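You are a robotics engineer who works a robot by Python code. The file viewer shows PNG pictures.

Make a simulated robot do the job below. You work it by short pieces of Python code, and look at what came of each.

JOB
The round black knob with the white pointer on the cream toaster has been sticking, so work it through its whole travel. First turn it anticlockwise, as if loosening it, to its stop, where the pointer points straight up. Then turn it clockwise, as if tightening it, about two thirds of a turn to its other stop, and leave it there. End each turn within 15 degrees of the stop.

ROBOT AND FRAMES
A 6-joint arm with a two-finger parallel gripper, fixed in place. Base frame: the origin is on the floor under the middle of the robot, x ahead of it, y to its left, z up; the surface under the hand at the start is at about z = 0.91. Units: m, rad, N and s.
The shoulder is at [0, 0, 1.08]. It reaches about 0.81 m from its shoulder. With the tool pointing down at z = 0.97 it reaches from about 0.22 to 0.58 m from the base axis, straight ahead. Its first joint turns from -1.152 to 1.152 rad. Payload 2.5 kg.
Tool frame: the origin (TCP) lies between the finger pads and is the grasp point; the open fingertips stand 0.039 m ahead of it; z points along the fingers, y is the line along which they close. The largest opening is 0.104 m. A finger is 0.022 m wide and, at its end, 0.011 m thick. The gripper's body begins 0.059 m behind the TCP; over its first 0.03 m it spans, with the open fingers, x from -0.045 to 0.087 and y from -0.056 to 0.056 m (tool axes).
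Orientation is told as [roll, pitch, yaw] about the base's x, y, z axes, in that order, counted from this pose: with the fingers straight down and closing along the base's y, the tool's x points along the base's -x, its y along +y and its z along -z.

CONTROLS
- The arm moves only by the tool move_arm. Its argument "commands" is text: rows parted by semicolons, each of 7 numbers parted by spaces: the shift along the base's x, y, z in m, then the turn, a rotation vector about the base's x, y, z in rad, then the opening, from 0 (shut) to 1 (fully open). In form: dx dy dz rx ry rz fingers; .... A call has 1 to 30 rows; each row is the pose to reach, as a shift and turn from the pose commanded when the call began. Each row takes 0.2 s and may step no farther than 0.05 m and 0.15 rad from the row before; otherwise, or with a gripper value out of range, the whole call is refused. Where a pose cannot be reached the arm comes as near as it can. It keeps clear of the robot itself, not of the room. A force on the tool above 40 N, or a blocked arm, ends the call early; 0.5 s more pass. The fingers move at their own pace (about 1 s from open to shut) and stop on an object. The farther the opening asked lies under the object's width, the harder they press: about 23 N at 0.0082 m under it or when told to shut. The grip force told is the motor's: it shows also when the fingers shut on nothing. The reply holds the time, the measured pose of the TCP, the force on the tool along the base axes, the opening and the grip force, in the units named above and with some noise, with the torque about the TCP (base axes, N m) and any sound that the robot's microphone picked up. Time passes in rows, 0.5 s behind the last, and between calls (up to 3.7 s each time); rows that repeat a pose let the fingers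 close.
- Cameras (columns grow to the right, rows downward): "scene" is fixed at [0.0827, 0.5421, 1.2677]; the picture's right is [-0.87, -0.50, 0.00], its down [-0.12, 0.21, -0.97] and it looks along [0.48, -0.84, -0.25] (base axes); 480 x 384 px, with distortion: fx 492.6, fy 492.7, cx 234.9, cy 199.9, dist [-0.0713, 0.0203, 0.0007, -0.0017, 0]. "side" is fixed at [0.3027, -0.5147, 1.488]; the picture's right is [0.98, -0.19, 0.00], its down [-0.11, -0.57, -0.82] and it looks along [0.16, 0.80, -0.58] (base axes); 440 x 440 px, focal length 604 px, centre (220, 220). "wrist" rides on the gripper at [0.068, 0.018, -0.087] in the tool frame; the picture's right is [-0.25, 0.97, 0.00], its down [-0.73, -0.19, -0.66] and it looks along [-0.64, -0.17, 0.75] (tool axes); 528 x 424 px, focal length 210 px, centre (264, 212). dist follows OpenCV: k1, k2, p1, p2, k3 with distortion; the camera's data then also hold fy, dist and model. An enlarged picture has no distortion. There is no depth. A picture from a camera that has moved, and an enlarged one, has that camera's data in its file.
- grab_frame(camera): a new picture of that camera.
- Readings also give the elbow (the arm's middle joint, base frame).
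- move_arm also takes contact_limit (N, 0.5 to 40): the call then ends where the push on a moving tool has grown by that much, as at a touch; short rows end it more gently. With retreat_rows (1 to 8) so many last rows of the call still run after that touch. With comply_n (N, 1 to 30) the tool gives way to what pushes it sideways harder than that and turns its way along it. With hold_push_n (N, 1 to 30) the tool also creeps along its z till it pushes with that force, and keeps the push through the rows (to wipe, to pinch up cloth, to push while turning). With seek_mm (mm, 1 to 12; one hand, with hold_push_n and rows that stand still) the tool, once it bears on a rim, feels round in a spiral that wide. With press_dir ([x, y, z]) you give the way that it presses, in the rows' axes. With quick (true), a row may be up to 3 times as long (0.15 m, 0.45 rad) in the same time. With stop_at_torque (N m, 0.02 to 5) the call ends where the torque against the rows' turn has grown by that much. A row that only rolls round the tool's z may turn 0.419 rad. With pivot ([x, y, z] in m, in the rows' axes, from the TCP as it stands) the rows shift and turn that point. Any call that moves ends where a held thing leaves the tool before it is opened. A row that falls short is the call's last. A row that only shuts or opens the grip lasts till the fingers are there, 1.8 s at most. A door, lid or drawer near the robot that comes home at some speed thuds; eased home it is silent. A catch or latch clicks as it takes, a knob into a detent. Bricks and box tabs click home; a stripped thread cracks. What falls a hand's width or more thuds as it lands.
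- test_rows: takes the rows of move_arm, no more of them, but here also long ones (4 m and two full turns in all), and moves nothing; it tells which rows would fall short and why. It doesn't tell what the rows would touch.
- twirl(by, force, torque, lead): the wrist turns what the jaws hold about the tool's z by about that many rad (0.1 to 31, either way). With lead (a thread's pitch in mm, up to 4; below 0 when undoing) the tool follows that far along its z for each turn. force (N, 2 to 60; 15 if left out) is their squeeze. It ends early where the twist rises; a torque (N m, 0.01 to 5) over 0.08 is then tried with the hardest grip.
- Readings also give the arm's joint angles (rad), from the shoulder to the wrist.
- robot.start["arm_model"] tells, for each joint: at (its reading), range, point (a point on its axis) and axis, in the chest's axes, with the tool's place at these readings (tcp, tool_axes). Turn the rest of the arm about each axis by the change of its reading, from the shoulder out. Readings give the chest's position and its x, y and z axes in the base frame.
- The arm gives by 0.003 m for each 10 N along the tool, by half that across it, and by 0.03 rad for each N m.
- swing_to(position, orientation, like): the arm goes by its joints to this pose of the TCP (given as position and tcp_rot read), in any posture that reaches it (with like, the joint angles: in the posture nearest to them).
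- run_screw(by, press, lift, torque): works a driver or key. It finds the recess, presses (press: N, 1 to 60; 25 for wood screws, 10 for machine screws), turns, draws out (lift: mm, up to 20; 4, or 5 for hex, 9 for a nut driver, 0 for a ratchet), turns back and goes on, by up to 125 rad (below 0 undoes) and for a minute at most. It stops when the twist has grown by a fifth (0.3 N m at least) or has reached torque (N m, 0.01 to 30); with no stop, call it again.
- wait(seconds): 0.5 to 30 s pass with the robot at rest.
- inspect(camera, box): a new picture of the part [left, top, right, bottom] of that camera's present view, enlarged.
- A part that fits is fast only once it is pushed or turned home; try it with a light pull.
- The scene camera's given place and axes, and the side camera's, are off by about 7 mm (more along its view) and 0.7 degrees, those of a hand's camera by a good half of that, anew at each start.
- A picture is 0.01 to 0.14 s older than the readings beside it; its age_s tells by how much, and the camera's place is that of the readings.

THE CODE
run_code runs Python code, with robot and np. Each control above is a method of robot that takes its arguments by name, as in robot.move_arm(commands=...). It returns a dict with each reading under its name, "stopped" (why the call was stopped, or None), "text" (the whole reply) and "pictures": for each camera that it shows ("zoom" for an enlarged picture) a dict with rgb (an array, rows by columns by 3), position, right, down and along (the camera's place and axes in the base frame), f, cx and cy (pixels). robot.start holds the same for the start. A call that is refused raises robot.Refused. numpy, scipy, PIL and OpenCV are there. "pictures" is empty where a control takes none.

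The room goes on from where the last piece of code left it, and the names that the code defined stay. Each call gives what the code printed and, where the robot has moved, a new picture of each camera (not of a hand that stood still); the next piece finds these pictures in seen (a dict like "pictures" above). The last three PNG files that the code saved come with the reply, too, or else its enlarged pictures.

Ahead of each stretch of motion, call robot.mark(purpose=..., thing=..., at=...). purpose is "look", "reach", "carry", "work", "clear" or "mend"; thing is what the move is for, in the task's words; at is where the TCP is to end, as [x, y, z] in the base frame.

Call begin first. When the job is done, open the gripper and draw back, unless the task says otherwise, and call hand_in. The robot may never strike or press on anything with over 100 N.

Request:
begin()

```text
The code runs in /workdir/runs/start0.
time_s: 0.0
position: [0.4207, -0.0004, 1.1711]
tcp_rot: [0.003, 0.0, -0.003]
contact_force: [0.0, 0.0, -0.3]
torque: [0.02, 0.01, 0.03]
opening: 0.1041
finger_force: 0.1
joint angles: [0.002, 0.384, 0.0, 1.278, -0.555, 1.785, -0.553]
elbow: [0.1519, 0.0011, 1.3766]
chest position: [-0.0001, 0.0007, 1.0806]
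chest axes: [[1.0, 0.0, 0.0], [0.0, 1.0, 0.0], [0.0, 0.0, 1.0]]
at 0 s; pictures: scene, wrist, side
```

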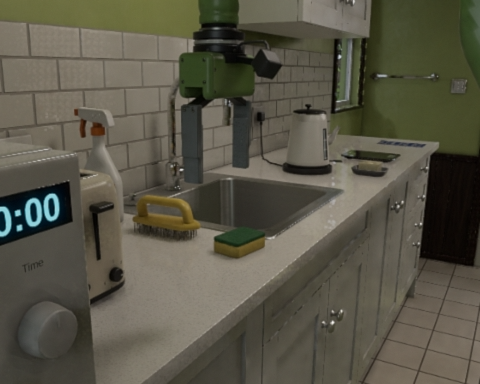

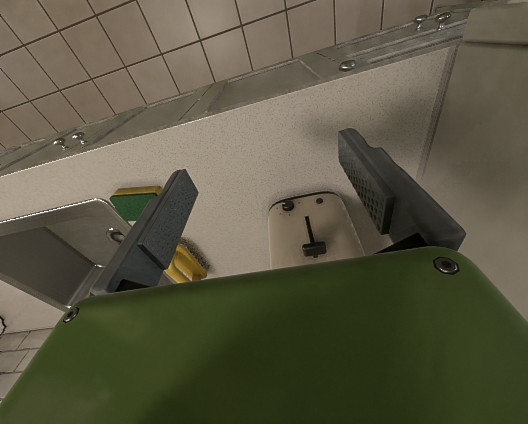

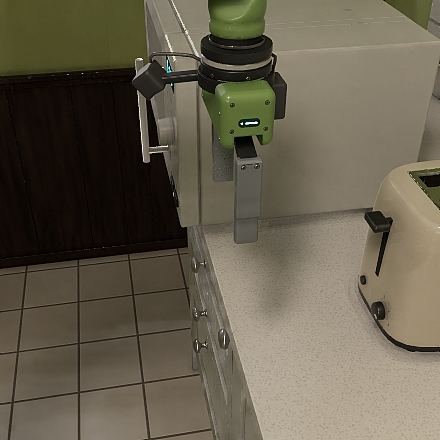

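```python
import json
print({k:v for k,v in robot.start.items() if k not in ('pictures',)})
for c,p in robot.start['pictures'].items():
    print(c,{k:(v if k!='rgb' else v.shape) for k,v in p.items()})
from PIL import Image
Z={}
for name,c,box in [('a','scene',[70,230,150,310]),('b','side',[345,265,419,339]),('c','wrist',[262,178,350,266])]:
    r=robot.inspect(camera=c,box=box)
    Z[name]=r['pictures']['zoom']
    print({k:(v if k!='rgb' else v.shape) for k,v in Z[name].items()})
    Image.fromarray(Z[name]['rgb']).save(f'z{name}.png')
```

```text
{'stopped': None, 'text': 'time_s: 0.0\nposition: [0.4207, -0.0004, 1.1711]\ntcp_rot: [0.003, 0.0, -0.003]\ncontact_force: [0.0, 0.0, -0.3]\ntorque: [0.02, 0.01, 0.03]\nopening: 0.1041\nfinger_force: 0.1\njoint angles: [0.002, 0.384, 0.0, 1.278, -0.555, 1.785, -0.553]\nelbow: [0.1519, 0.0011, 1.3766]\nchest position: [-0.0001, 0.0007, 1.0806]\nchest axes: [[1.0, 0.0, 0.0], [0.0, 1.0, 0.0], [0.0, 0.0, 1.0]]', 'time_s': 0.0, 'position': [0.4207, -0.0004, 1.1711], 'tcp_rot': [0.003, 0.0, -0.003], 'contact_force': [0.0, 0.0, -0.3], 'torque': [0.02, 0.01, 0.03], 'opening': 0.1041, 'finger_force': 0.1, 'joint angles': [0.002, 0.384, 0.0, 1.278, -0.555, 1.785, -0.553], 'elbow': [0.1519, 0.0011, 1.3766], 'chest position': [-0.0001, 0.0007, 1.0806], 'chest axes': [[1.0, 0.0, 0.0], [0.0, 1.0, 0.0], [0.0, 0.0, 1.0]], 'arm_model': {'at': [0.00087, 0.38432, 0.0, 1.27671, -0.55449, 1.78565, -0.55344], 'range': [[-1.11701, 1.11701], [-1.46608, 2.05949], [0.0, 0.0], [0.03491, 2.56563], [-2.86234, 2.86234], [-2.86234, 2.86234], [-3.00197, 3.00197]], 'point': [[0.0, 0.0, -0.115], [0.0, 0.0, 0.0], [0.0371, 0.0, 0.0918], [0.1491, -0.0001, 0.2957], [0.2376, -0.0002, 0.3151], [0.4204, -0.0004, 0.2986], [0.4205, -0.0003, 0.2346]], 'axis': [[0.0,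 0.0, -1.0], [0.001, 1.0, 0.0], [0.0, 0.0, 0.0], [0.001, 1.0, 0.0], [0.9959, -0.0009, -0.0901], [0.4578, 0.7358, -0.4991], [0.0002, 0.0013, -1.0]], 'slides': [False, False, False, False, False, False, False], 'tcp': [0.4205, -0.0001, 0.0901], 'tool_axes': [[-1.0, 0.0033, -0.0002], [0.0033, 1.0, 0.0013], [0.0002, 0.0013, -1.0]]}}
scene {'position': array([0.0827, 0.5421, 1.2677]), 'right': array([-0.8667, -0.4988,  0.    ]), 'down': array([-0.1228,  0.2134, -0.9692]), 'along': array([ 0.4835, -0.84  , -0.2462]), 'f': 492.6, 'cx': 234.9, 'cy': 199.9, 'fy': 492.7, 'dist': array([-0.0713,  0.0203,  0.0007, -0.0017,  0.    ]), 'model': 'radial', 'age_s': 0.019, 'rgb': (384, 480, 3)}
wrist {'position': array([0.353 , 0.0157, 1.2569]), 'right': array([2.565e-01, 9.665e-01, 9.000e-04]), 'down': array([ 0.7296, -0.1942,  0.6558]), 'along': array([ 0.634 , -0.1676, -0.7549]), 'f': 210.2, 'cx': 264.0, 'cy': 212.0, 'age_s': 0.033, 'rgb': (424, 528, 3)}
side {'position': array([ 0.3027, -0.5147,  1.488 ]), 'right': array([ 0.9818, -0.1899,  0.    ]), 'down': array([-0.1095, -0.5662, -0.8169]), 'along': array([ 0.1551,  0.8021, -0.5767]), 'f': 604.4, 'cx': 220.0, 'cy': 220.0, 'age_s': 0.048, 'rgb': (440, 440, 3)}
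{'position': array([0.0827, 0.5421, 1.2677]), 'right': array([-0.8667, -0.4988,  0.    ]), 'down': array([-0.1228,  0.2134, -0.9692]), 'along': array([ 0.4835, -0.84  , -0.2462]), 'f': 2337.4, 'cx': 836.5, 'cy': -143.2, 'age_s': 0.019, 'rgb': (384, 480, 3)}
{'position': array([ 0.3027, -0.5147,  1.488 ]), 'right': array([ 0.9818, -0.1899,  0.    ]), 'down': array([-0.1095, -0.5662, -0.8169]), 'along': array([ 0.1551,  0.8021, -0.5767]), 'f': 3594.0, 'cx': -743.2, 'cy': -267.6, 'age_s': 0.048, 'rgb': (440, 440, 3)}
{'position': array([0.353 , 0.0157, 1.2569]), 'right': array([2.565e-01, 9.665e-01, 9.000e-04]), 'down': array([ 0.7296, -0.1942,  0.6558]), 'along': array([ 0.634 , -0.1676, -0.7549]), 'f': 1012.8, 'cx': 61.6, 'cy': 163.8, 'age_s': 0.033, 'rgb': (424, 528, 3)}
at 0 s; pictures: za.png, zb.png, zc.png
```

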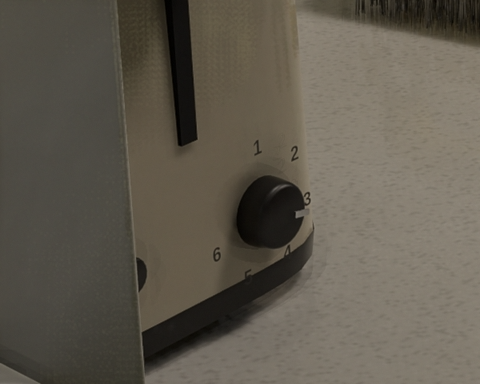

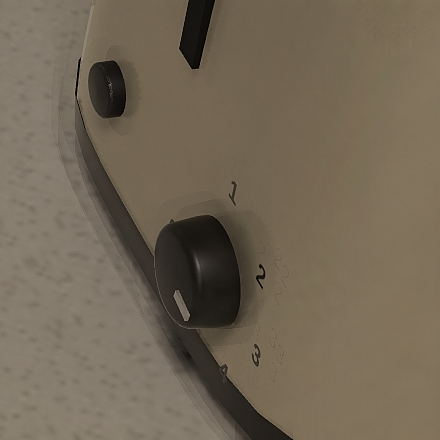

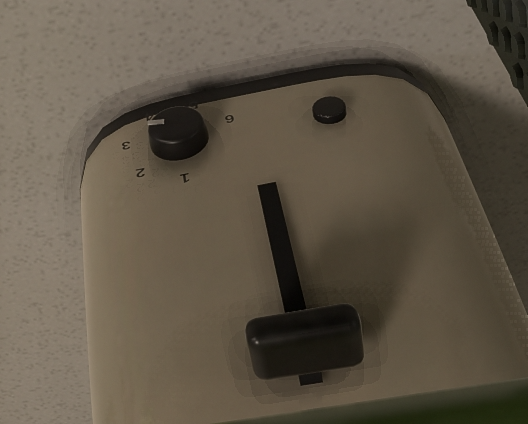

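```python
def ray(p,u,v):
    d=p['along']+p['right']*(u-p['cx'])/p['f']+p['down']*(v-p['cy'])/p.get('fy',p['f'])
    return np.array(p['position']),d/np.linalg.norm(d)
def tri(obs):
    A=np.zeros((3,3));b=np.zeros(3);R=[ray(*o) for o in obs]
    for o,d in R:
        M=np.eye(3)-np.outer(d,d);A+=M;b+=M@o
    x=np.linalg.solve(A,b)
    return x,[round(float(np.linalg.norm(np.cross(x-o,d))),4) for o,d in R]
def proj(p,X):
    d=np.array(X)-p['position'];z=d@p['along']
    return np.array([p['cx']+p['f']*(d@p['right'])/z,p['cy']+p.get('fy',p['f'])*(d@p['down'])/z])
a,b,c=Z['a'],Z['b'],Z['c']
pts={'1':[(a,257,147),(b,233,192),(c,185,178)],
'2':[(a,294,153),(b,261,275),(c,140,172)],
'3':[(a,307,198),(b,256,355),(c,126,145)],
'6':[(a,217,254),(c,229,118)],
'ptr':[(a,302,213),(b,181,305),(c,156,122)],
'slot':[(a,188,143),(b,189,66),(c,267,183)],
'face':[(a,281,213),(b,173,275),(c,176,123)],
'btn':[(b,99,89),(c,329,106)]}
np.set_printoptions(precision=4,suppress=True)
for k,o in pts.items(): print(k,*tri(o))
for name,cam,box in [('d','scene',[40,150,200,320]),('e','side',[320,150,440,370]),('f','wrist',[250,170,380,280])]:
    r=robot.inspect(camera=cam,box=box)
    Z[name]=r['pictures']['zoom']
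    Image.fromarray(Z[name]['rgb']).save(f'z{name}.png')
```

```text
1 [ 0.6131 -0.002   0.9756] [0.0077, 0.0033, 0.0046]
2 [ 0.613  -0.0189  0.9677] [0.0076, 0.0031, 0.0046]
3 [ 0.613  -0.0238  0.9496] [0.0075, 0.0033, 0.0042]
6 [0.616  0.0184 0.9451] [0.006, 0.006]
ptr [ 0.6021 -0.0094  0.952 ] [0.0071, 0.0033, 0.004]
slot [0.6142 0.0272 0.986 ] [0.0083, 0.0036, 0.0048]
face [ 0.6035 -0.0018  0.9539] [0.008, 0.0038, 0.0043]
btn [0.6056 0.0535 0.9547] [0.0006, 0.0006]
at 0 s; pictures: zd.png, ze.png, zf.png
```

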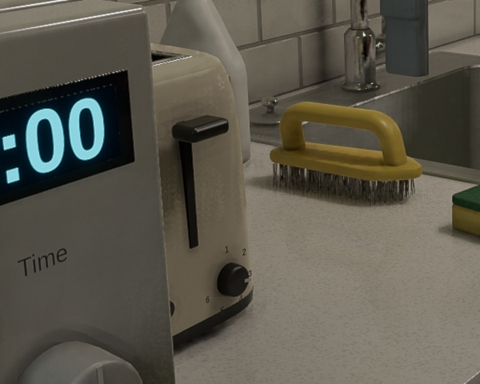

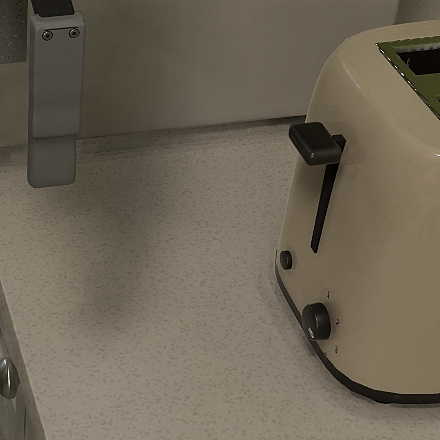

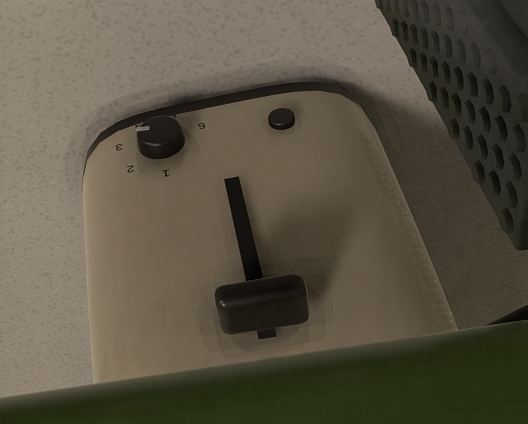

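```python
for name,cam,box in [('g','scene',[150,0,310,190]),('h','side',[110,10,350,250]),('i','wrist',[60,100,480,320])]:
    r=robot.inspect(camera=cam,box=box)
    Z[name]=r['pictures']['zoom']
    print(Z[name]['rgb'].shape,Z[name]['f'],Z[name]['cx'],Z[name]['cy'])
    im=Image.fromarray(Z[name]['rgb']); im=im.resize((im.width*2,im.height*2),Image.LANCZOS)
    im.point(lambda v:int(255*(v/255)**0.7)).save(f'z{name}.png')
```

```text
(384, 480, 3) 980.3 249.4 403.6
(440, 440, 3) 1108.1 201.7 385.0
(424, 528, 3) 264.3 256.5 214.5
at 0 s; pictures: zg.png, zh.png, zi.png
```

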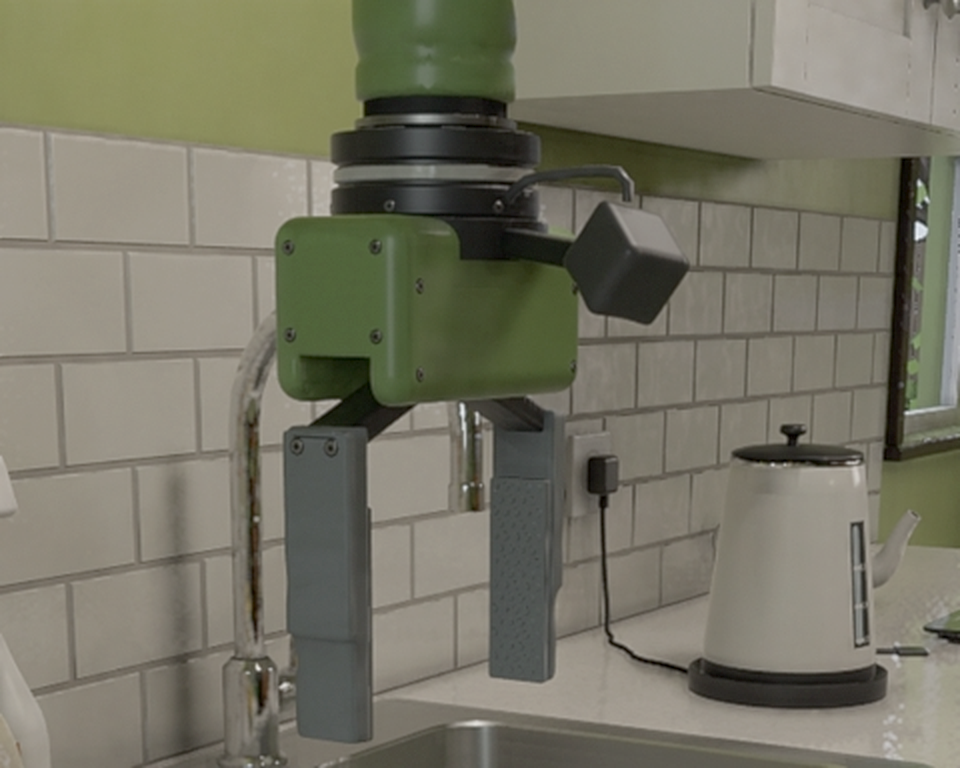

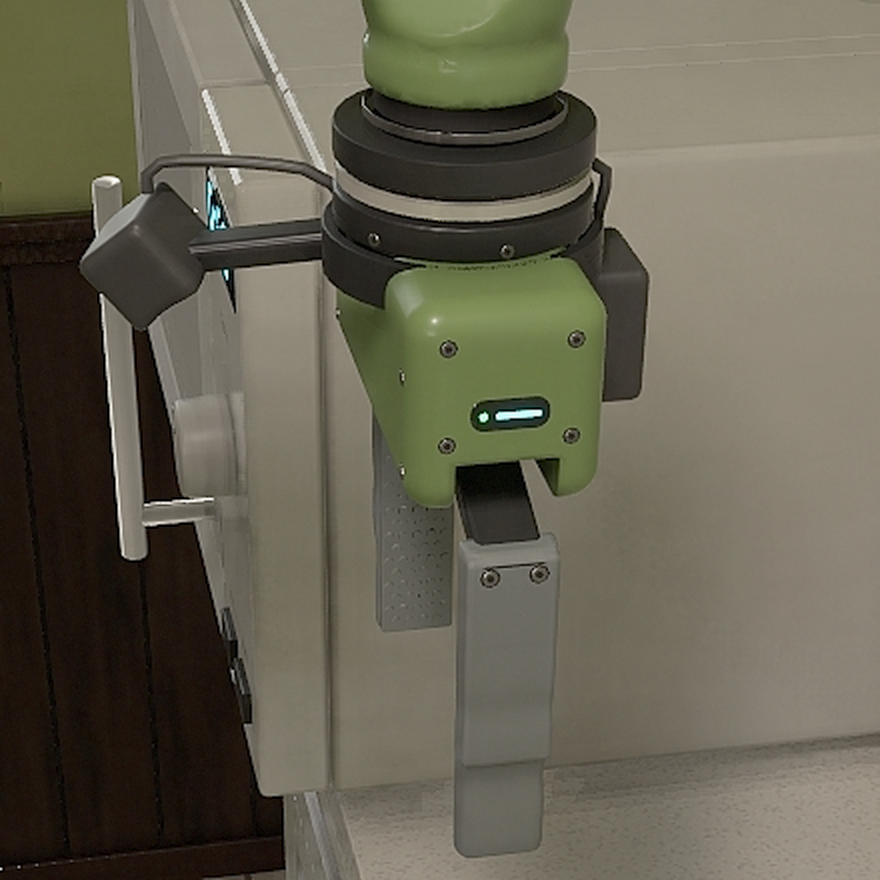

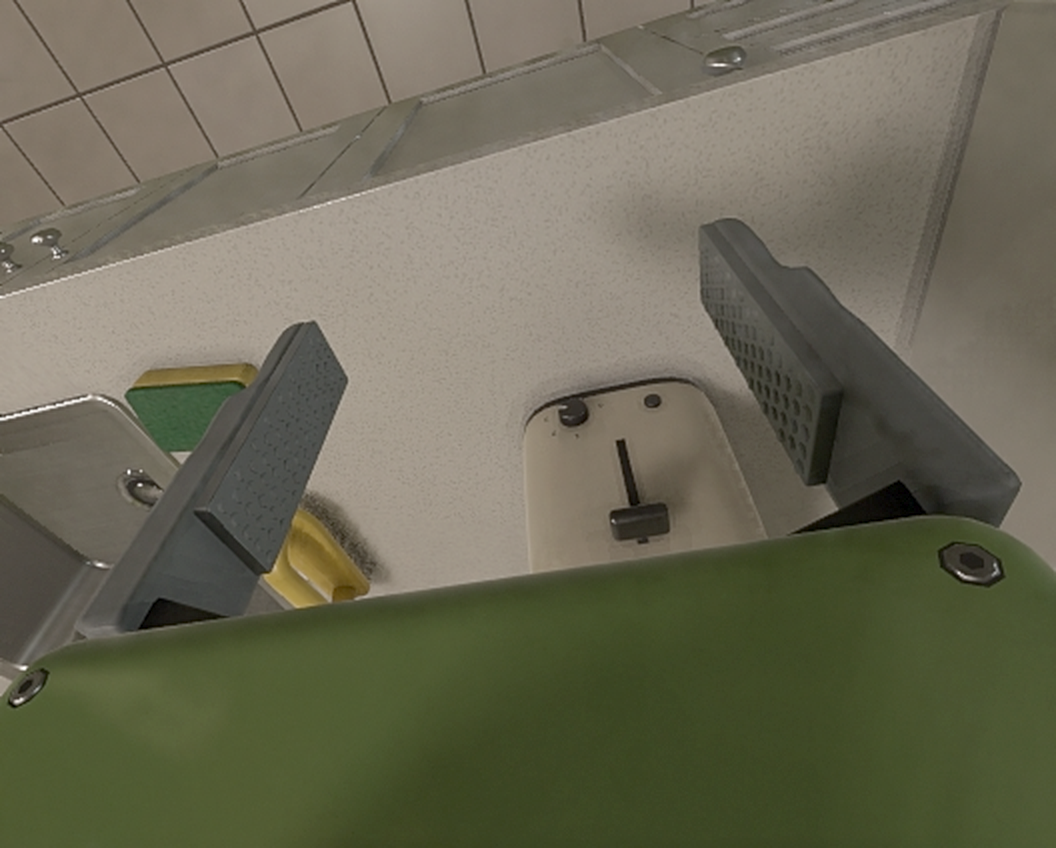

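```python
from scipy.spatial.transform import Rotation as Rot
from scipy.optimize import least_squares
def onplane(p,u,v,axis,val):
    o,d=ray(p,u,v);return o+d*(val-o[axis])/d[axis]
g,h,i_=Z['g'],Z['h'],Z['i']
tcp0=np.array(robot.start['position'])
# side view of the near finger (outer face y=-0.063) and the body (y=-0.056)
for n,(u,v,y) in {'tipL':(455,857,-.063),'tipR':(543,852,-.063),'bodyBL':(410,505,-.056),'bodyBR':(598,492,-.056),'bodyTL':(400,305,-.056),'bodyTR':(606,297,-.056),'farTipL':(380,631,.052),'farTipR':(452,626,.052),
  'camL':(80,262,.018),'camB':(140,330,.018),'camT':(160,188,.018),'cable':(150,163,.018),'boxB':(641,399,-.015),'boxT':(648,275,-.015),'flL':(333,130,0),'flR':(598,125,0)}.items():
    print(n,onplane(h,u/2,v/2,1,y)-tcp0)
print('cam',tri([(g,628/2,262/2),(h,143/2,258/2)]))
S=robot.start['pictures']
# counter edge, microwave foot, toaster foot
for n,(cam,u,v) in {'edge1':('side',203,235),'edge2':('side',258,438),'mw1':('side',205,228),'mw2':('side',370,209),'edgeW1':('wrist',0,177),'edgeW2':('wrist',450,42),'mwW1':('wrist',455,45),'mwW2':('wrist',422,175),'tfoot':('side',415,351),'tfoot2':('side',383,335),'tfoot3':('side',359,290),'tfW1':('wrist',290,196),'tfW2':('wrist',330,190),'sponge':('wrist',160,187),'brush':('wrist',208,275)}.items():
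    print(n,onplane(S[cam],u,v,2,0.91))
e,f_,d=Z['e'],Z['f'],Z['d']
print('lever',tri([(e,303,157),(f_,219,293)]),tri([(e,290,128),(f_,305,283)]))
print('lever c',tri([(d,200,121),(e,315,137),(f_,263,315)]))
```

```text
tipL [-0.0168 -0.0626 -0.0377]
tipR [ 0.007  -0.0626 -0.0395]
bodyBL [-0.0277 -0.0556  0.0641]
bodyBR [ 0.0186 -0.0556  0.0629]
bodyTL [-0.0301 -0.0556  0.1151]
bodyTR [ 0.0179 -0.0556  0.1131]
farTipL [-0.0157  0.0524 -0.0378]
farTipR [ 0.0067  0.0524 -0.0386]
camL [-0.0975  0.0184  0.1007]
camB [-0.0838  0.0184  0.0813]
camT [-0.0763  0.0184  0.1183]
cable [-0.0784  0.0184  0.1248]
boxB [ 0.0409 -0.0146  0.0661]
boxT [ 0.0405 -0.0146  0.0998]
flL [-0.0356  0.0004  0.1364]
flR [0.03   0.0004 0.1333]
cam (array([0.3409, 0.0134, 1.2774]), [0.0043, 0.0043])
edge1 [0.4235 0.2535 0.91  ]
edge2 [ 0.4203 -0.126   0.91  ]
mw1 [0.4299 0.2717 0.91  ]
mw2 [0.715  0.2726 0.91  ]
edgeW1 [ 0.4293 -0.5252  0.91  ]
edgeW2 [0.4262 0.2438 0.91  ]
mwW1 [0.4312 0.251  0.91  ]
mwW2 [0.6316 0.2523 0.91  ]
tfoot [ 0.6463 -0.0407  0.91  ]
tfoot2 [ 0.6177 -0.0069  0.91  ]
tfoot3 [0.6197 0.0818 0.91  ]
tfW1 [0.616  0.0014 0.91  ]
tfW2 [0.6219 0.0815 0.91  ]
sponge [ 0.528  -0.2435  0.91  ]
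brush [ 0.8401 -0.2844  0.91  ]
lever (array([0.5833, 0.0109, 1.0723]), [0.0017, 0.0017]) (array([0.5874, 0.041 , 1.0714]), [0.0021, 0.0021])
lever c (array([0.6002, 0.0273, 1.0768]), [0.0088, 0.0027, 0.0063])
at 0 s; pictures: none, as the robot has not moved
```

```python
am=robot.start['arm_model'];q0=np.array(am['at']);PT=np.array(am['point']);AX=np.array(am['axis']);CH=np.array([0,0,1.0806])
Rt0=np.array(am['tool_axes']).T;pt0=np.array(am['tcp'])
RD=np.diag([-1.,1,-1])
def fk(q):
    R=np.eye(3);t=np.zeros(3)
    for k in [0,1,3,4,5,6]:
        Rk=Rot.from_rotvec(AX[k]/np.linalg.norm(AX[k])*(q[k]-q0[k])).as_matrix()
        t=t+R@(PT[k]-Rk@PT[k]);R=R@Rk
    return R@pt0+t+CH,R@Rt0
def ik(p,R,qs):
    idx=[0,1,3,4,5,6]
    def f(x):
        q=qs.copy();q[idx]=x;pp,RR=fk(q)
        return np.r_[(pp-p)*5,Rot.from_matrix(RR@R.T).as_rotvec(),1e-4*(x-qs[idx])]
    s=least_squares(f,qs[idx]);q=qs.copy();q[idx]=s.x;return q,np.linalg.norm(s.fun[:6])
def Rx(a):return Rot.from_rotvec([a,0,0]).as_matrix()
def Ry(a):return Rot.from_rotvec([0,a,0]).as_matrix()
def Rz(a):return Rot.from_rotvec([0,0,a]).as_matrix()
D=np.radians
K=np.array([0.603,-0.002,0.954]) # centre of knob's front face
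def gpose(th,ph,K=K,yaw=0,gp=np.array([-0.005,0,0.031]),depth=0.005,back=0):
    # gp: tool point that lies on the knob's axis, 'depth' behind the knob's front
    R=Rz(yaw)@Rx(ph)@Ry(-(np.pi/2-th))@RD
    n=Rz(yaw)@np.array([1,0,0])
    return K+n*(depth-back)-R@gp,R
body=np.array([[x,y,z] for x in(-.024,.024) for y in(-.056,.056) for z in(-.059,-.115)]+[[-.045,y,z] for y in(-.02,.02) for z in (-.062,-.1)])
def clear(p,R):
    b=(body@R.T+p);cm=R@np.array([.077,.02,-.098])+p
    return round(b[:,2].min()-.91,4),round(cm[2]-.021-.91,4),round(b[:,0].max(),3)
for th in (33,37,40):
    q=np.array([0,0.5,0,1.9,0.1,-0.4,0.1]);p,R=gpose(D(th),0);q,_=ik(p,R,q);qc=q.copy()
    print('th',th)
    for sg in(1,-1):
        q=qc.copy()
        for ph in range(0,65,5):
            p,R=gpose(D(th),D(sg*ph));q,er=ik(p,R,q)
            if ph in(0,10,30,50,60):print(sg*ph,q,round(er,4),clear(p,R))
```

```text
th 33
0 [ 0.005   0.7591  0.      1.8644  0.1313 -0.5523  0.1465] 0.0 (np.float64(0.0687), np.float64(0.0245), np.float64(0.552))
10 [ 0.0592  0.7651  0.      1.8611 -0.1556 -0.5819  0.5319] 0.0 (np.float64(0.0586), np.float64(0.0279), np.float64(0.552))
30 [ 0.1598  0.8103  0.      1.8388 -0.509  -0.7736  1.161 ] 0.0 (np.float64(0.0374), np.float64(0.0343), np.float64(0.552))
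50 [ 0.2395  0.893   0.      1.7982 -0.6075 -1.0446  1.6069] 0.0 (np.float64(0.017), np.float64(0.0393), np.float64(0.552))
60 [ 0.2688  0.9447  0.      1.7724 -0.5992 -1.1889  1.795 ] 0.0 (np.float64(0.0079), np.float64(0.0411), np.float64(0.552))
0 [ 0.005   0.7591  0.      1.8644  0.1313 -0.5523  0.1465] 0.0 (np.float64(0.0687), np.float64(0.0245), np.float64(0.552))
-10 [-0.0492  0.7647  0.      1.8621  0.4344 -0.581  -0.224 ] 0.0 (np.float64(0.0586), np.float64(0.021), np.float64(0.552))
-30 [-0.15    0.8092  0.      1.8418  0.8952 -0.7718 -0.7514] 0.0 (np.float64(0.0374), np.float64(0.0143), np.float64(0.552))
-50 [-0.2301  0.8914  0.      1.8027  1.1547 -1.0431 -1.04  ] 0.0 (np.float64(0.017), np.float64(0.0086), np.float64(0.552))
-60 [-0.2594  0.943   0.      1.7775  1.2388 -1.1878 -1.1369] 0.0 (np.float64(0.0079), np.float64(0.0064), np.float64(0.552))
th 37
0 [ 0.0049  0.7426  0.      1.8208  0.0894 -0.4012  0.1096] 0.0 (np.float64(0.075), np.float64(0.0351), np.float64(0.558))
10 [ 0.0637  0.7492  0.      1.8172 -0.3152 -0.4441  0.6138] 0.0 (np.float64(0.0648), np.float64(0.0384), np.float64(0.558))
30 [ 0.1726  0.7989  0.      1.7926 -0.7085 -0.6898  1.2983] 0.0 (np.float64(0.0428), np.float64(0.0435), np.float64(0.558))
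50 [ 0.2585  0.8896  0.      1.7475 -0.7685 -1.0007  1.7151] 0.0 (np.float64(0.021), np.float64(0.0461), np.float64(0.558))
60 [ 0.2899  0.9462  0.      1.719  -0.7419 -1.1593  1.8878] 0.0 (np.float64(0.011), np.float64(0.0464), np.float64(0.558))
0 [ 0.0049  0.7426  0.      1.8208  0.0894 -0.4012  0.1096] 0.0 (np.float64(0.075), np.float64(0.0351), np.float64(0.558))
-10 [-0.0539  0.7487  0.      1.8184  0.5179 -0.4424 -0.3749] 0.0 (np.float64(0.0648), np.float64(0.0315), np.float64(0.558))
-30 [-0.1631  0.7977  0.      1.7958  1.0475 -0.6868 -0.9346] 0.0 (np.float64(0.0428), np.float64(0.0235), np.float64(0.558))
-50 [-0.2494  0.8878  0.      1.7525  1.2887 -0.9982 -1.175 ] 0.0 (np.float64(0.021), np.float64(0.0155), np.float64(0.558))
-60 [-0.2809  0.9443  0.      1.7246  1.3622 -1.1573 -1.2489] 0.0 (np.float64(0.011), np.float64(0.0118), np.float64(0.558))
th 40
0 [ 0.0048  0.7344  0.      1.7834  0.0568 -0.2877  0.0842] 0.0 (np.float64(0.0796), np.float64(0.0431), np.float64(0.562))
10 [ 0.0667  0.7414  0.      1.7795 -0.4934 -0.3476  0.739 ] 0.0 (np.float64(0.0694), np.float64(0.0463), np.float64(0.562))
30 [ 0.1811  0.7943  0.      1.7531 -0.8785 -0.642   1.4324] 0.0 (np.float64(0.0469), np.float64(0.0504), np.float64(0.562))
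50 [ 0.271   0.8904  0.      1.7049 -0.8905 -0.9797  1.8083] 0.0 (np.float64(0.024), np.float64(0.0512), np.float64(0.562))
60 [ 0.3037  0.9504  0.      1.6743 -0.8469 -1.1472  1.9659] 0.0 (np.float64(0.0133), np.float64(0.0504), np.float64(0.562))
0 [ 0.0048  0.7344  0.      1.7834  0.0568 -0.2877  0.0842] 0.0 (np.float64(0.0796), np.float64(0.0431), np.float64(0.562))
-10 [-0.0571  0.7409  0.      1.7808  0.6427 -0.3449 -0.5464] 0.0 (np.float64(0.0694), np.float64(0.0393), np.float64(0.562))
-30 [-0.1718  0.7929  0.      1.7566  1.1914 -0.6381 -1.0948] 0.0 (np.float64(0.0469), np.float64(0.0304), np.float64(0.562))
-50 [-0.2621  0.8885  0.      1.7102  1.3981 -0.9764 -1.2809] 0.0 (np.float64(0.024), np.float64(0.0206), np.float64(0.562))
-60 [-0.295   0.9483  0.      1.6803  1.4594 -1.1444 -1.3349] 0.0 (np.float64(0.0133), np.float64(0.0157), np.float64(0.562))
at 0 s; pictures: none, as the robot has not moved
```

```python
TH=D(37)
def rpy(R): return Rot.from_matrix(R@RD.T).as_euler('xyz')
def Rof(rot): return Rot.from_euler('xyz',rot).as_matrix()@RD
print(Rof(robot.start['tcp_rot']),Rt0)
p1,R1=gpose(TH,D(52),back=0.075);p1=p1+np.array([0,0,0.03])
q1,er=ik(p1,R1,np.array([0.25,0.88,0,1.75,-.77,-1.0,1.7]));print(p1,rpy(R1),q1,er)
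for s in np.linspace(0,1,11):
    p,R=fk(q0+(q1-q0)*s);print(round(s,1),p,p+R[:,2]*0.039,clear(p,R),p-R[:,2]*.2085)
import inspect as _i
print([m for m in dir(robot) if not m.startswith('_')])
```

```text
[[-1.     0.003  0.   ]
 [ 0.003  1.     0.003]
 [ 0.     0.003 -1.   ]] [[-1.      0.0033  0.0002]
 [ 0.0033  1.      0.0013]
 [-0.0002  0.0013 -1.    ]]
[ 0.5052 -0.0136  0.993 ] [ 1.1313 -0.514  -0.8077] [ 0.3207  0.71    0.      2.0698 -0.7023 -1.142   1.6532] 6.3688694171342196e-09
0.0 [ 0.4205 -0.0001  1.1707] [ 0.4205 -0.      1.1317] (np.float64(0.3196), np.float64(0.3377), np.float64(0.466)) [ 0.4205 -0.0004  1.3792]
0.1 [ 0.4511 -0.0417  1.1385] [ 0.4553 -0.0469  1.1   ] (np.float64(0.2769), np.float64(0.2923), np.float64(0.491)) [ 0.4284 -0.0141  1.3439]
0.2 [ 0.4797 -0.076   1.1113] [ 0.4885 -0.0849  1.0744] (np.float64(0.2403), np.float64(0.249), np.float64(0.512)) [ 0.4324 -0.028   1.3086]
0.3 [ 0.5056 -0.1008  1.0876] [ 0.5193 -0.1118  1.0528] (np.float64(0.2097), np.float64(0.2089), np.float64(0.53)) [ 0.4324 -0.0419  1.2737]
0.4 [ 0.5277 -0.1151  1.0662] [ 0.5463 -0.1263  1.0338] (np.float64(0.1843), np.float64(0.1726), np.float64(0.541)) [ 0.4285 -0.0554  1.2396]
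0.5 [ 0.5447 -0.1185  1.0465] [ 0.5678 -0.1279  1.0165] (np.float64(0.1639), np.float64(0.1407), np.float64(0.548)) [ 0.4211 -0.0682  1.2067]
0.6 [ 0.5548 -0.1114  1.0284] [ 0.5819 -0.1173  1.0009] (np.float64(0.138), np.float64(0.114), np.float64(0.547)) [ 0.4102 -0.08    1.1752]
0.7 [ 0.5567 -0.0951  1.0126] [ 0.5867 -0.096   0.9878] (np.float64(0.1085), np.float64(0.0933), np.float64(0.54)) [ 0.3962 -0.0905  1.1456]
0.8 [ 0.5493 -0.0717  1.0005] [ 0.581  -0.0665  0.9785] (np.float64(0.0824), np.float64(0.0797), np.float64(0.527)) [ 0.3793 -0.0995  1.1181]
0.9 [ 0.532  -0.0435  0.9935] [ 0.5642 -0.0317  0.9749] (np.float64(0.0618), np.float64(0.0739), np.float64(0.508)) [ 0.36   -0.1069  1.0929]
1.0 [ 0.5052 -0.0136  0.993 ] [0.5364 0.0049 0.9786] (np.float64(0.049), np.float64(0.0762), np.float64(0.483)) [ 0.3387 -0.1124  1.0703]
['Refused', 'start']
at 0 s; pictures: none, as the robot has not moved
```

```python
tips=np.array([[x,y,0.039] for x in(-.011,.011) for y in(-.063,.063)])
def boxd(P,lo,hi): return np.linalg.norm(np.maximum(0,np.maximum(np.array(lo)-P,P-np.array(hi))),axis=1).min()
for ph,back,lift in [(52,.12,.04),(35,.11,.04),(25,.10,.04),(20,.09,.04),(15,.09,.03),(30,.10,.05)]:
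    p1,R1=gpose(TH,D(ph),back=back);p1=p1+np.array([0,0,lift])
    q1,er=ik(p1,R1,np.array([0.25,0.88,0,1.75,-.6,-.8,1.2]))
    ds=[];xs=[];ys=[];dl=[]
    for s in np.linspace(0,1,31):
        p,R=fk(q0+(q1-q0)*s);P=np.r_[tips,body]@R.T+p
        ds.append(boxd(P,[.612,-.055,.91],[.9,.11,1.12]));dl.append(boxd(P,[.58,.005,1.055],[.62,.047,1.085]));xs.append(P[:,0].max());ys.append(p[1])
    print(ph,back,p1,q1,round(min(ds),3),round(min(dl),3),round(max(xs),3),round(min(ys),3))
```

```text
52 0.12 [ 0.4602 -0.0136  1.003 ] [ 0.3658  0.6234  0.      2.2428 -0.6803 -1.2123  1.598 ] 0.033 0.05 0.579 -0.124
35 0.11 [ 0.4702 -0.0104  1.006 ] [ 0.2651  0.5348  0.      2.2371 -0.6294 -0.9182  1.2859] 0.05 0.054 0.562 -0.104
25 0.1 [ 0.4802 -0.0082  1.0073] [ 0.193   0.5064  0.      2.2124 -0.54   -0.7496  1.0571] 0.057 0.057 0.555 -0.085
20 0.09 [ 0.4902 -0.007   1.0078] [ 0.1533  0.5065  0.      2.1785 -0.4769 -0.6617  0.926 ] 0.057 0.057 0.555 -0.074
15 0.09 [ 0.4902 -0.0058  0.9982] [ 0.1179  0.5218  0.      2.188  -0.3316 -0.6387  0.7348] 0.064 0.066 0.548 -0.059
30 0.1 [ 0.4802 -0.0093  1.0167] [ 0.2261  0.4976  0.      2.2011 -0.6386 -0.7945  1.2181] 0.049 0.043 0.563 -0.097
at 0 s; pictures: none, as the robot has not moved
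```

```python
p1,R1=gpose(TH,D(25),back=.10);p1=p1+np.array([0,0,.04])
q1,er=ik(p1,R1,np.array([0.25,0.88,0,1.75,-.6,-.8,1.2]))
pg,Rg=gpose(TH,D(52))
robot.mark(purpose="reach",thing="round black knob on the toaster",at=[float(x) for x in pg])
r=robot.swing_to(position=[float(x) for x in p1],orientation=[float(x) for x in rpy(R1)],like=[float(x) for x in q1])
print(r['text']);print(p1,rpy(R1),q1)
st1=r
```

```text
time_s: 3.7
position: [0.4797, -0.0085, 1.0074]
tcp_rot: [0.654, -0.805, -0.509]
contact_force: [0.3, -0.4, -0.4]
torque: [0.0, -0.03, -0.04]
opening: 0.1041
finger_force: 0.0
joint angles: [0.192, 0.501, 0.0, 2.211, -0.55, -0.738, 1.063]
elbow: [0.1799, -0.0371, 1.3538]
chest position: [-0.0001, 0.0007, 1.0806]
chest axes: [[1.0, 0.0, 0.0], [0.0, 1.0, 0.0], [0.0, 0.0, 1.0]]
[ 0.4802 -0.0082  1.0073] [ 0.6592 -0.8093 -0.5111] [ 0.193   0.5064  0.      2.2124 -0.54   -0.7496  1.0571]
at 4 s; pictures: scene, wrist, side
```

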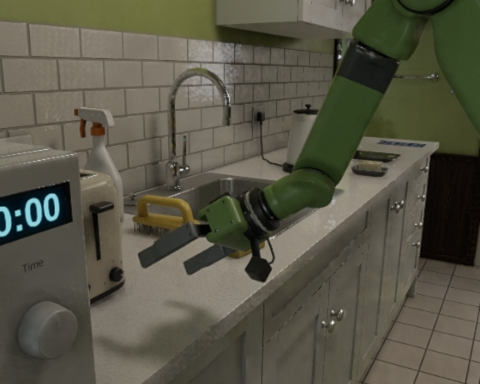

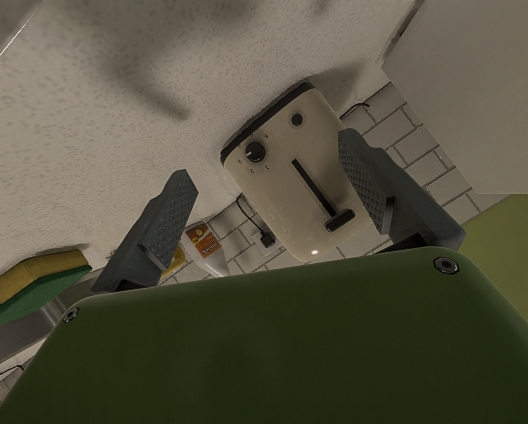

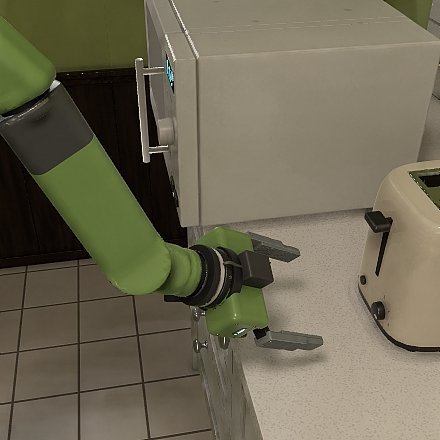

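```python
def zoom(name,cam,box,k=2,gam=0.7):
    r=robot.inspect(camera=cam,box=[int(x) for x in box])
    Z[name]=r['pictures']['zoom']
    im=Image.fromarray(Z[name]['rgb']); im=im.resize((im.width*k,im.height*k),Image.LANCZOS)
    im.point(lambda v:int(255*(v/255)**gam)).save(f'z{name}.png')
    print(name,{kk:v for kk,v in Z[name].items() if kk!='rgb'})
    return r
W1=seen['wrist'];S1=dict(seen)
r=zoom('j','wrist',[225,105,315,177])
print(r.get('position'),r.get('tcp_rot'))
zoom('k','side',[235,225,395,365]);zoom('l','scene',[90,200,240,320]);
```

```text
j {'position': array([0.37  , 0.0073, 1.013 ]), 'right': array([0.1558, 0.7919, 0.5904]), 'down': array([-0.0828, -0.5852,  0.8067]), 'along': array([ 0.9843, -0.1746, -0.0256]), 'f': 1233.2, 'cx': 228.8, 'cy': 628.5, 'age_s': 0.03}
None None
k {'position': array([ 0.3027, -0.5147,  1.488 ]), 'right': array([ 0.9818, -0.1899,  0.    ]), 'down': array([-0.1095, -0.5662, -0.8169]), 'along': array([ 0.1551,  0.8021, -0.5767]), 'f': 1662.2, 'cx': -41.2, 'cy': 13.8, 'age_s': 0.045}
l {'position': array([0.0827, 0.5421, 1.2677]), 'right': array([-0.8667, -0.4988,  0.    ]), 'down': array([-0.1228,  0.2134, -0.9692]), 'along': array([ 0.4835, -0.84  , -0.2462]), 'f': 1563.8, 'cx': 463.5, 'cy': -0.3, 'age_s': 0.017}
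at 4 s; pictures: zj.png, zk.png, zl.png
```

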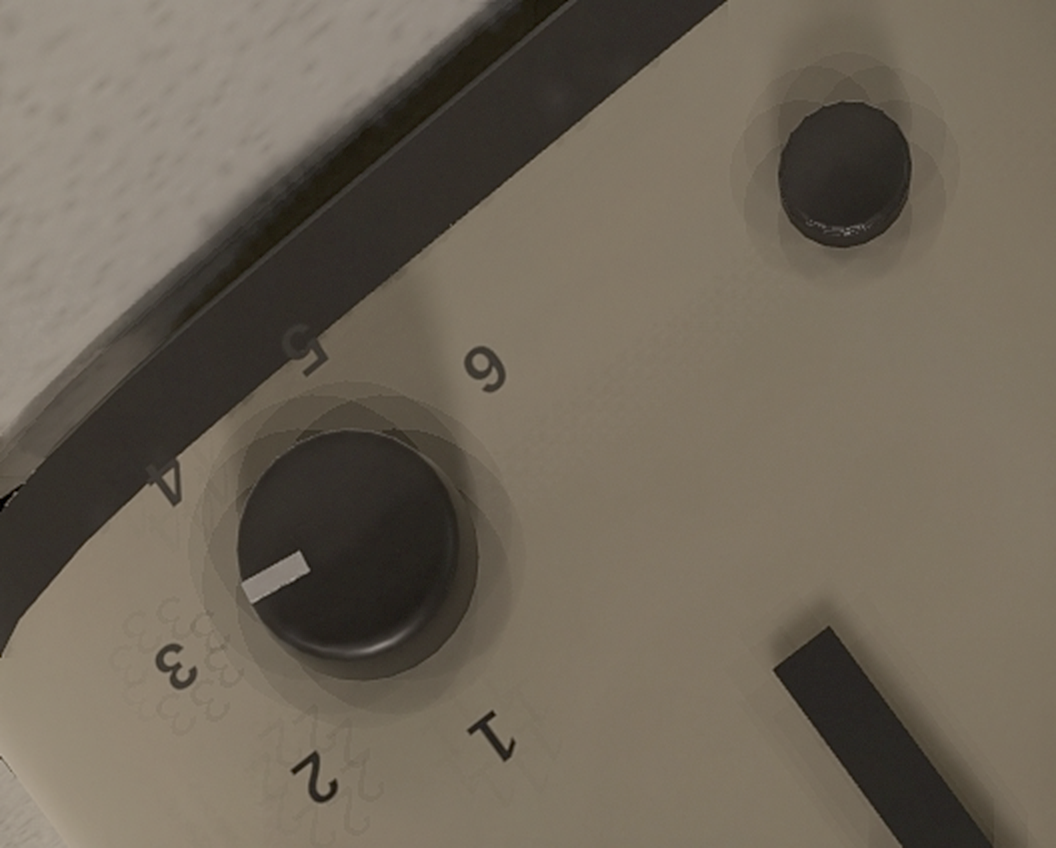

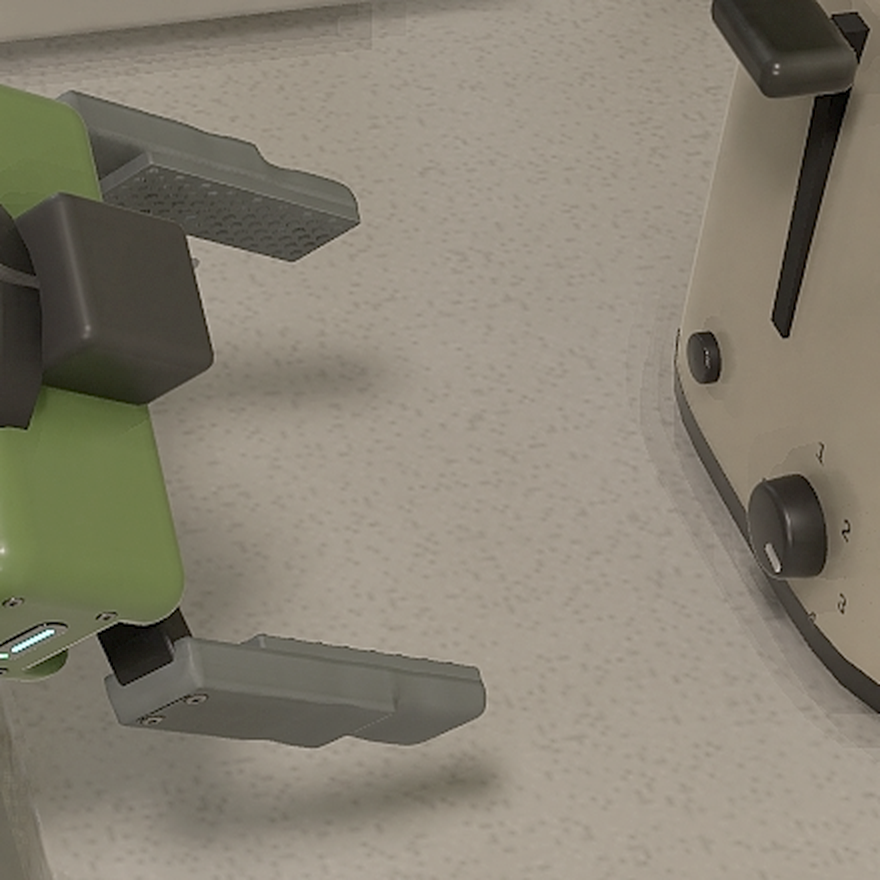

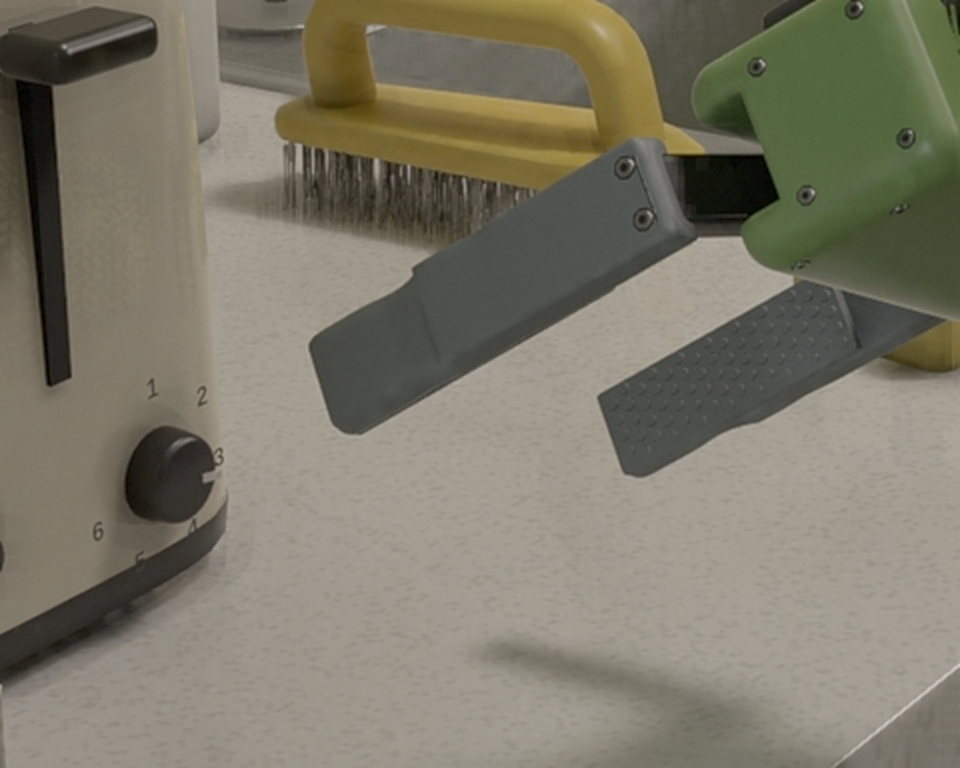

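```python
zoom('m','wrist',[115,160,245,280]);zoom('n','wrist',[305,120,445,245]);zoom('o','wrist',[210,65,390,270]);
```

```text
m {'position': array([0.37  , 0.0073, 1.013 ]), 'right': array([0.1558, 0.7919, 0.5904]), 'down': array([-0.0828, -0.5852,  0.8067]), 'along': array([ 0.9843, -0.1746, -0.0256]), 'f': 742.7, 'cx': 560.8, 'cy': 183.7, 'age_s': 0.03}
n {'position': array([0.37  , 0.0073, 1.013 ]), 'right': array([0.1558, 0.7919, 0.5904]), 'down': array([-0.0828, -0.5852,  0.8067]), 'along': array([ 0.9843, -0.1746, -0.0256]), 'f': 713.0, 'cx': -112.5, 'cy': 312.1, 'age_s': 0.03}
o {'position': array([0.37  , 0.0073, 1.013 ]), 'right': array([0.1558, 0.7919, 0.5904]), 'down': array([-0.0828, -0.5852,  0.8067]), 'along': array([ 0.9843, -0.1746, -0.0256]), 'f': 434.8, 'cx': 189.5, 'cy': 304.0, 'age_s': 0.03}
at 4 s; pictures: zm.png, zn.png, zo.png
```

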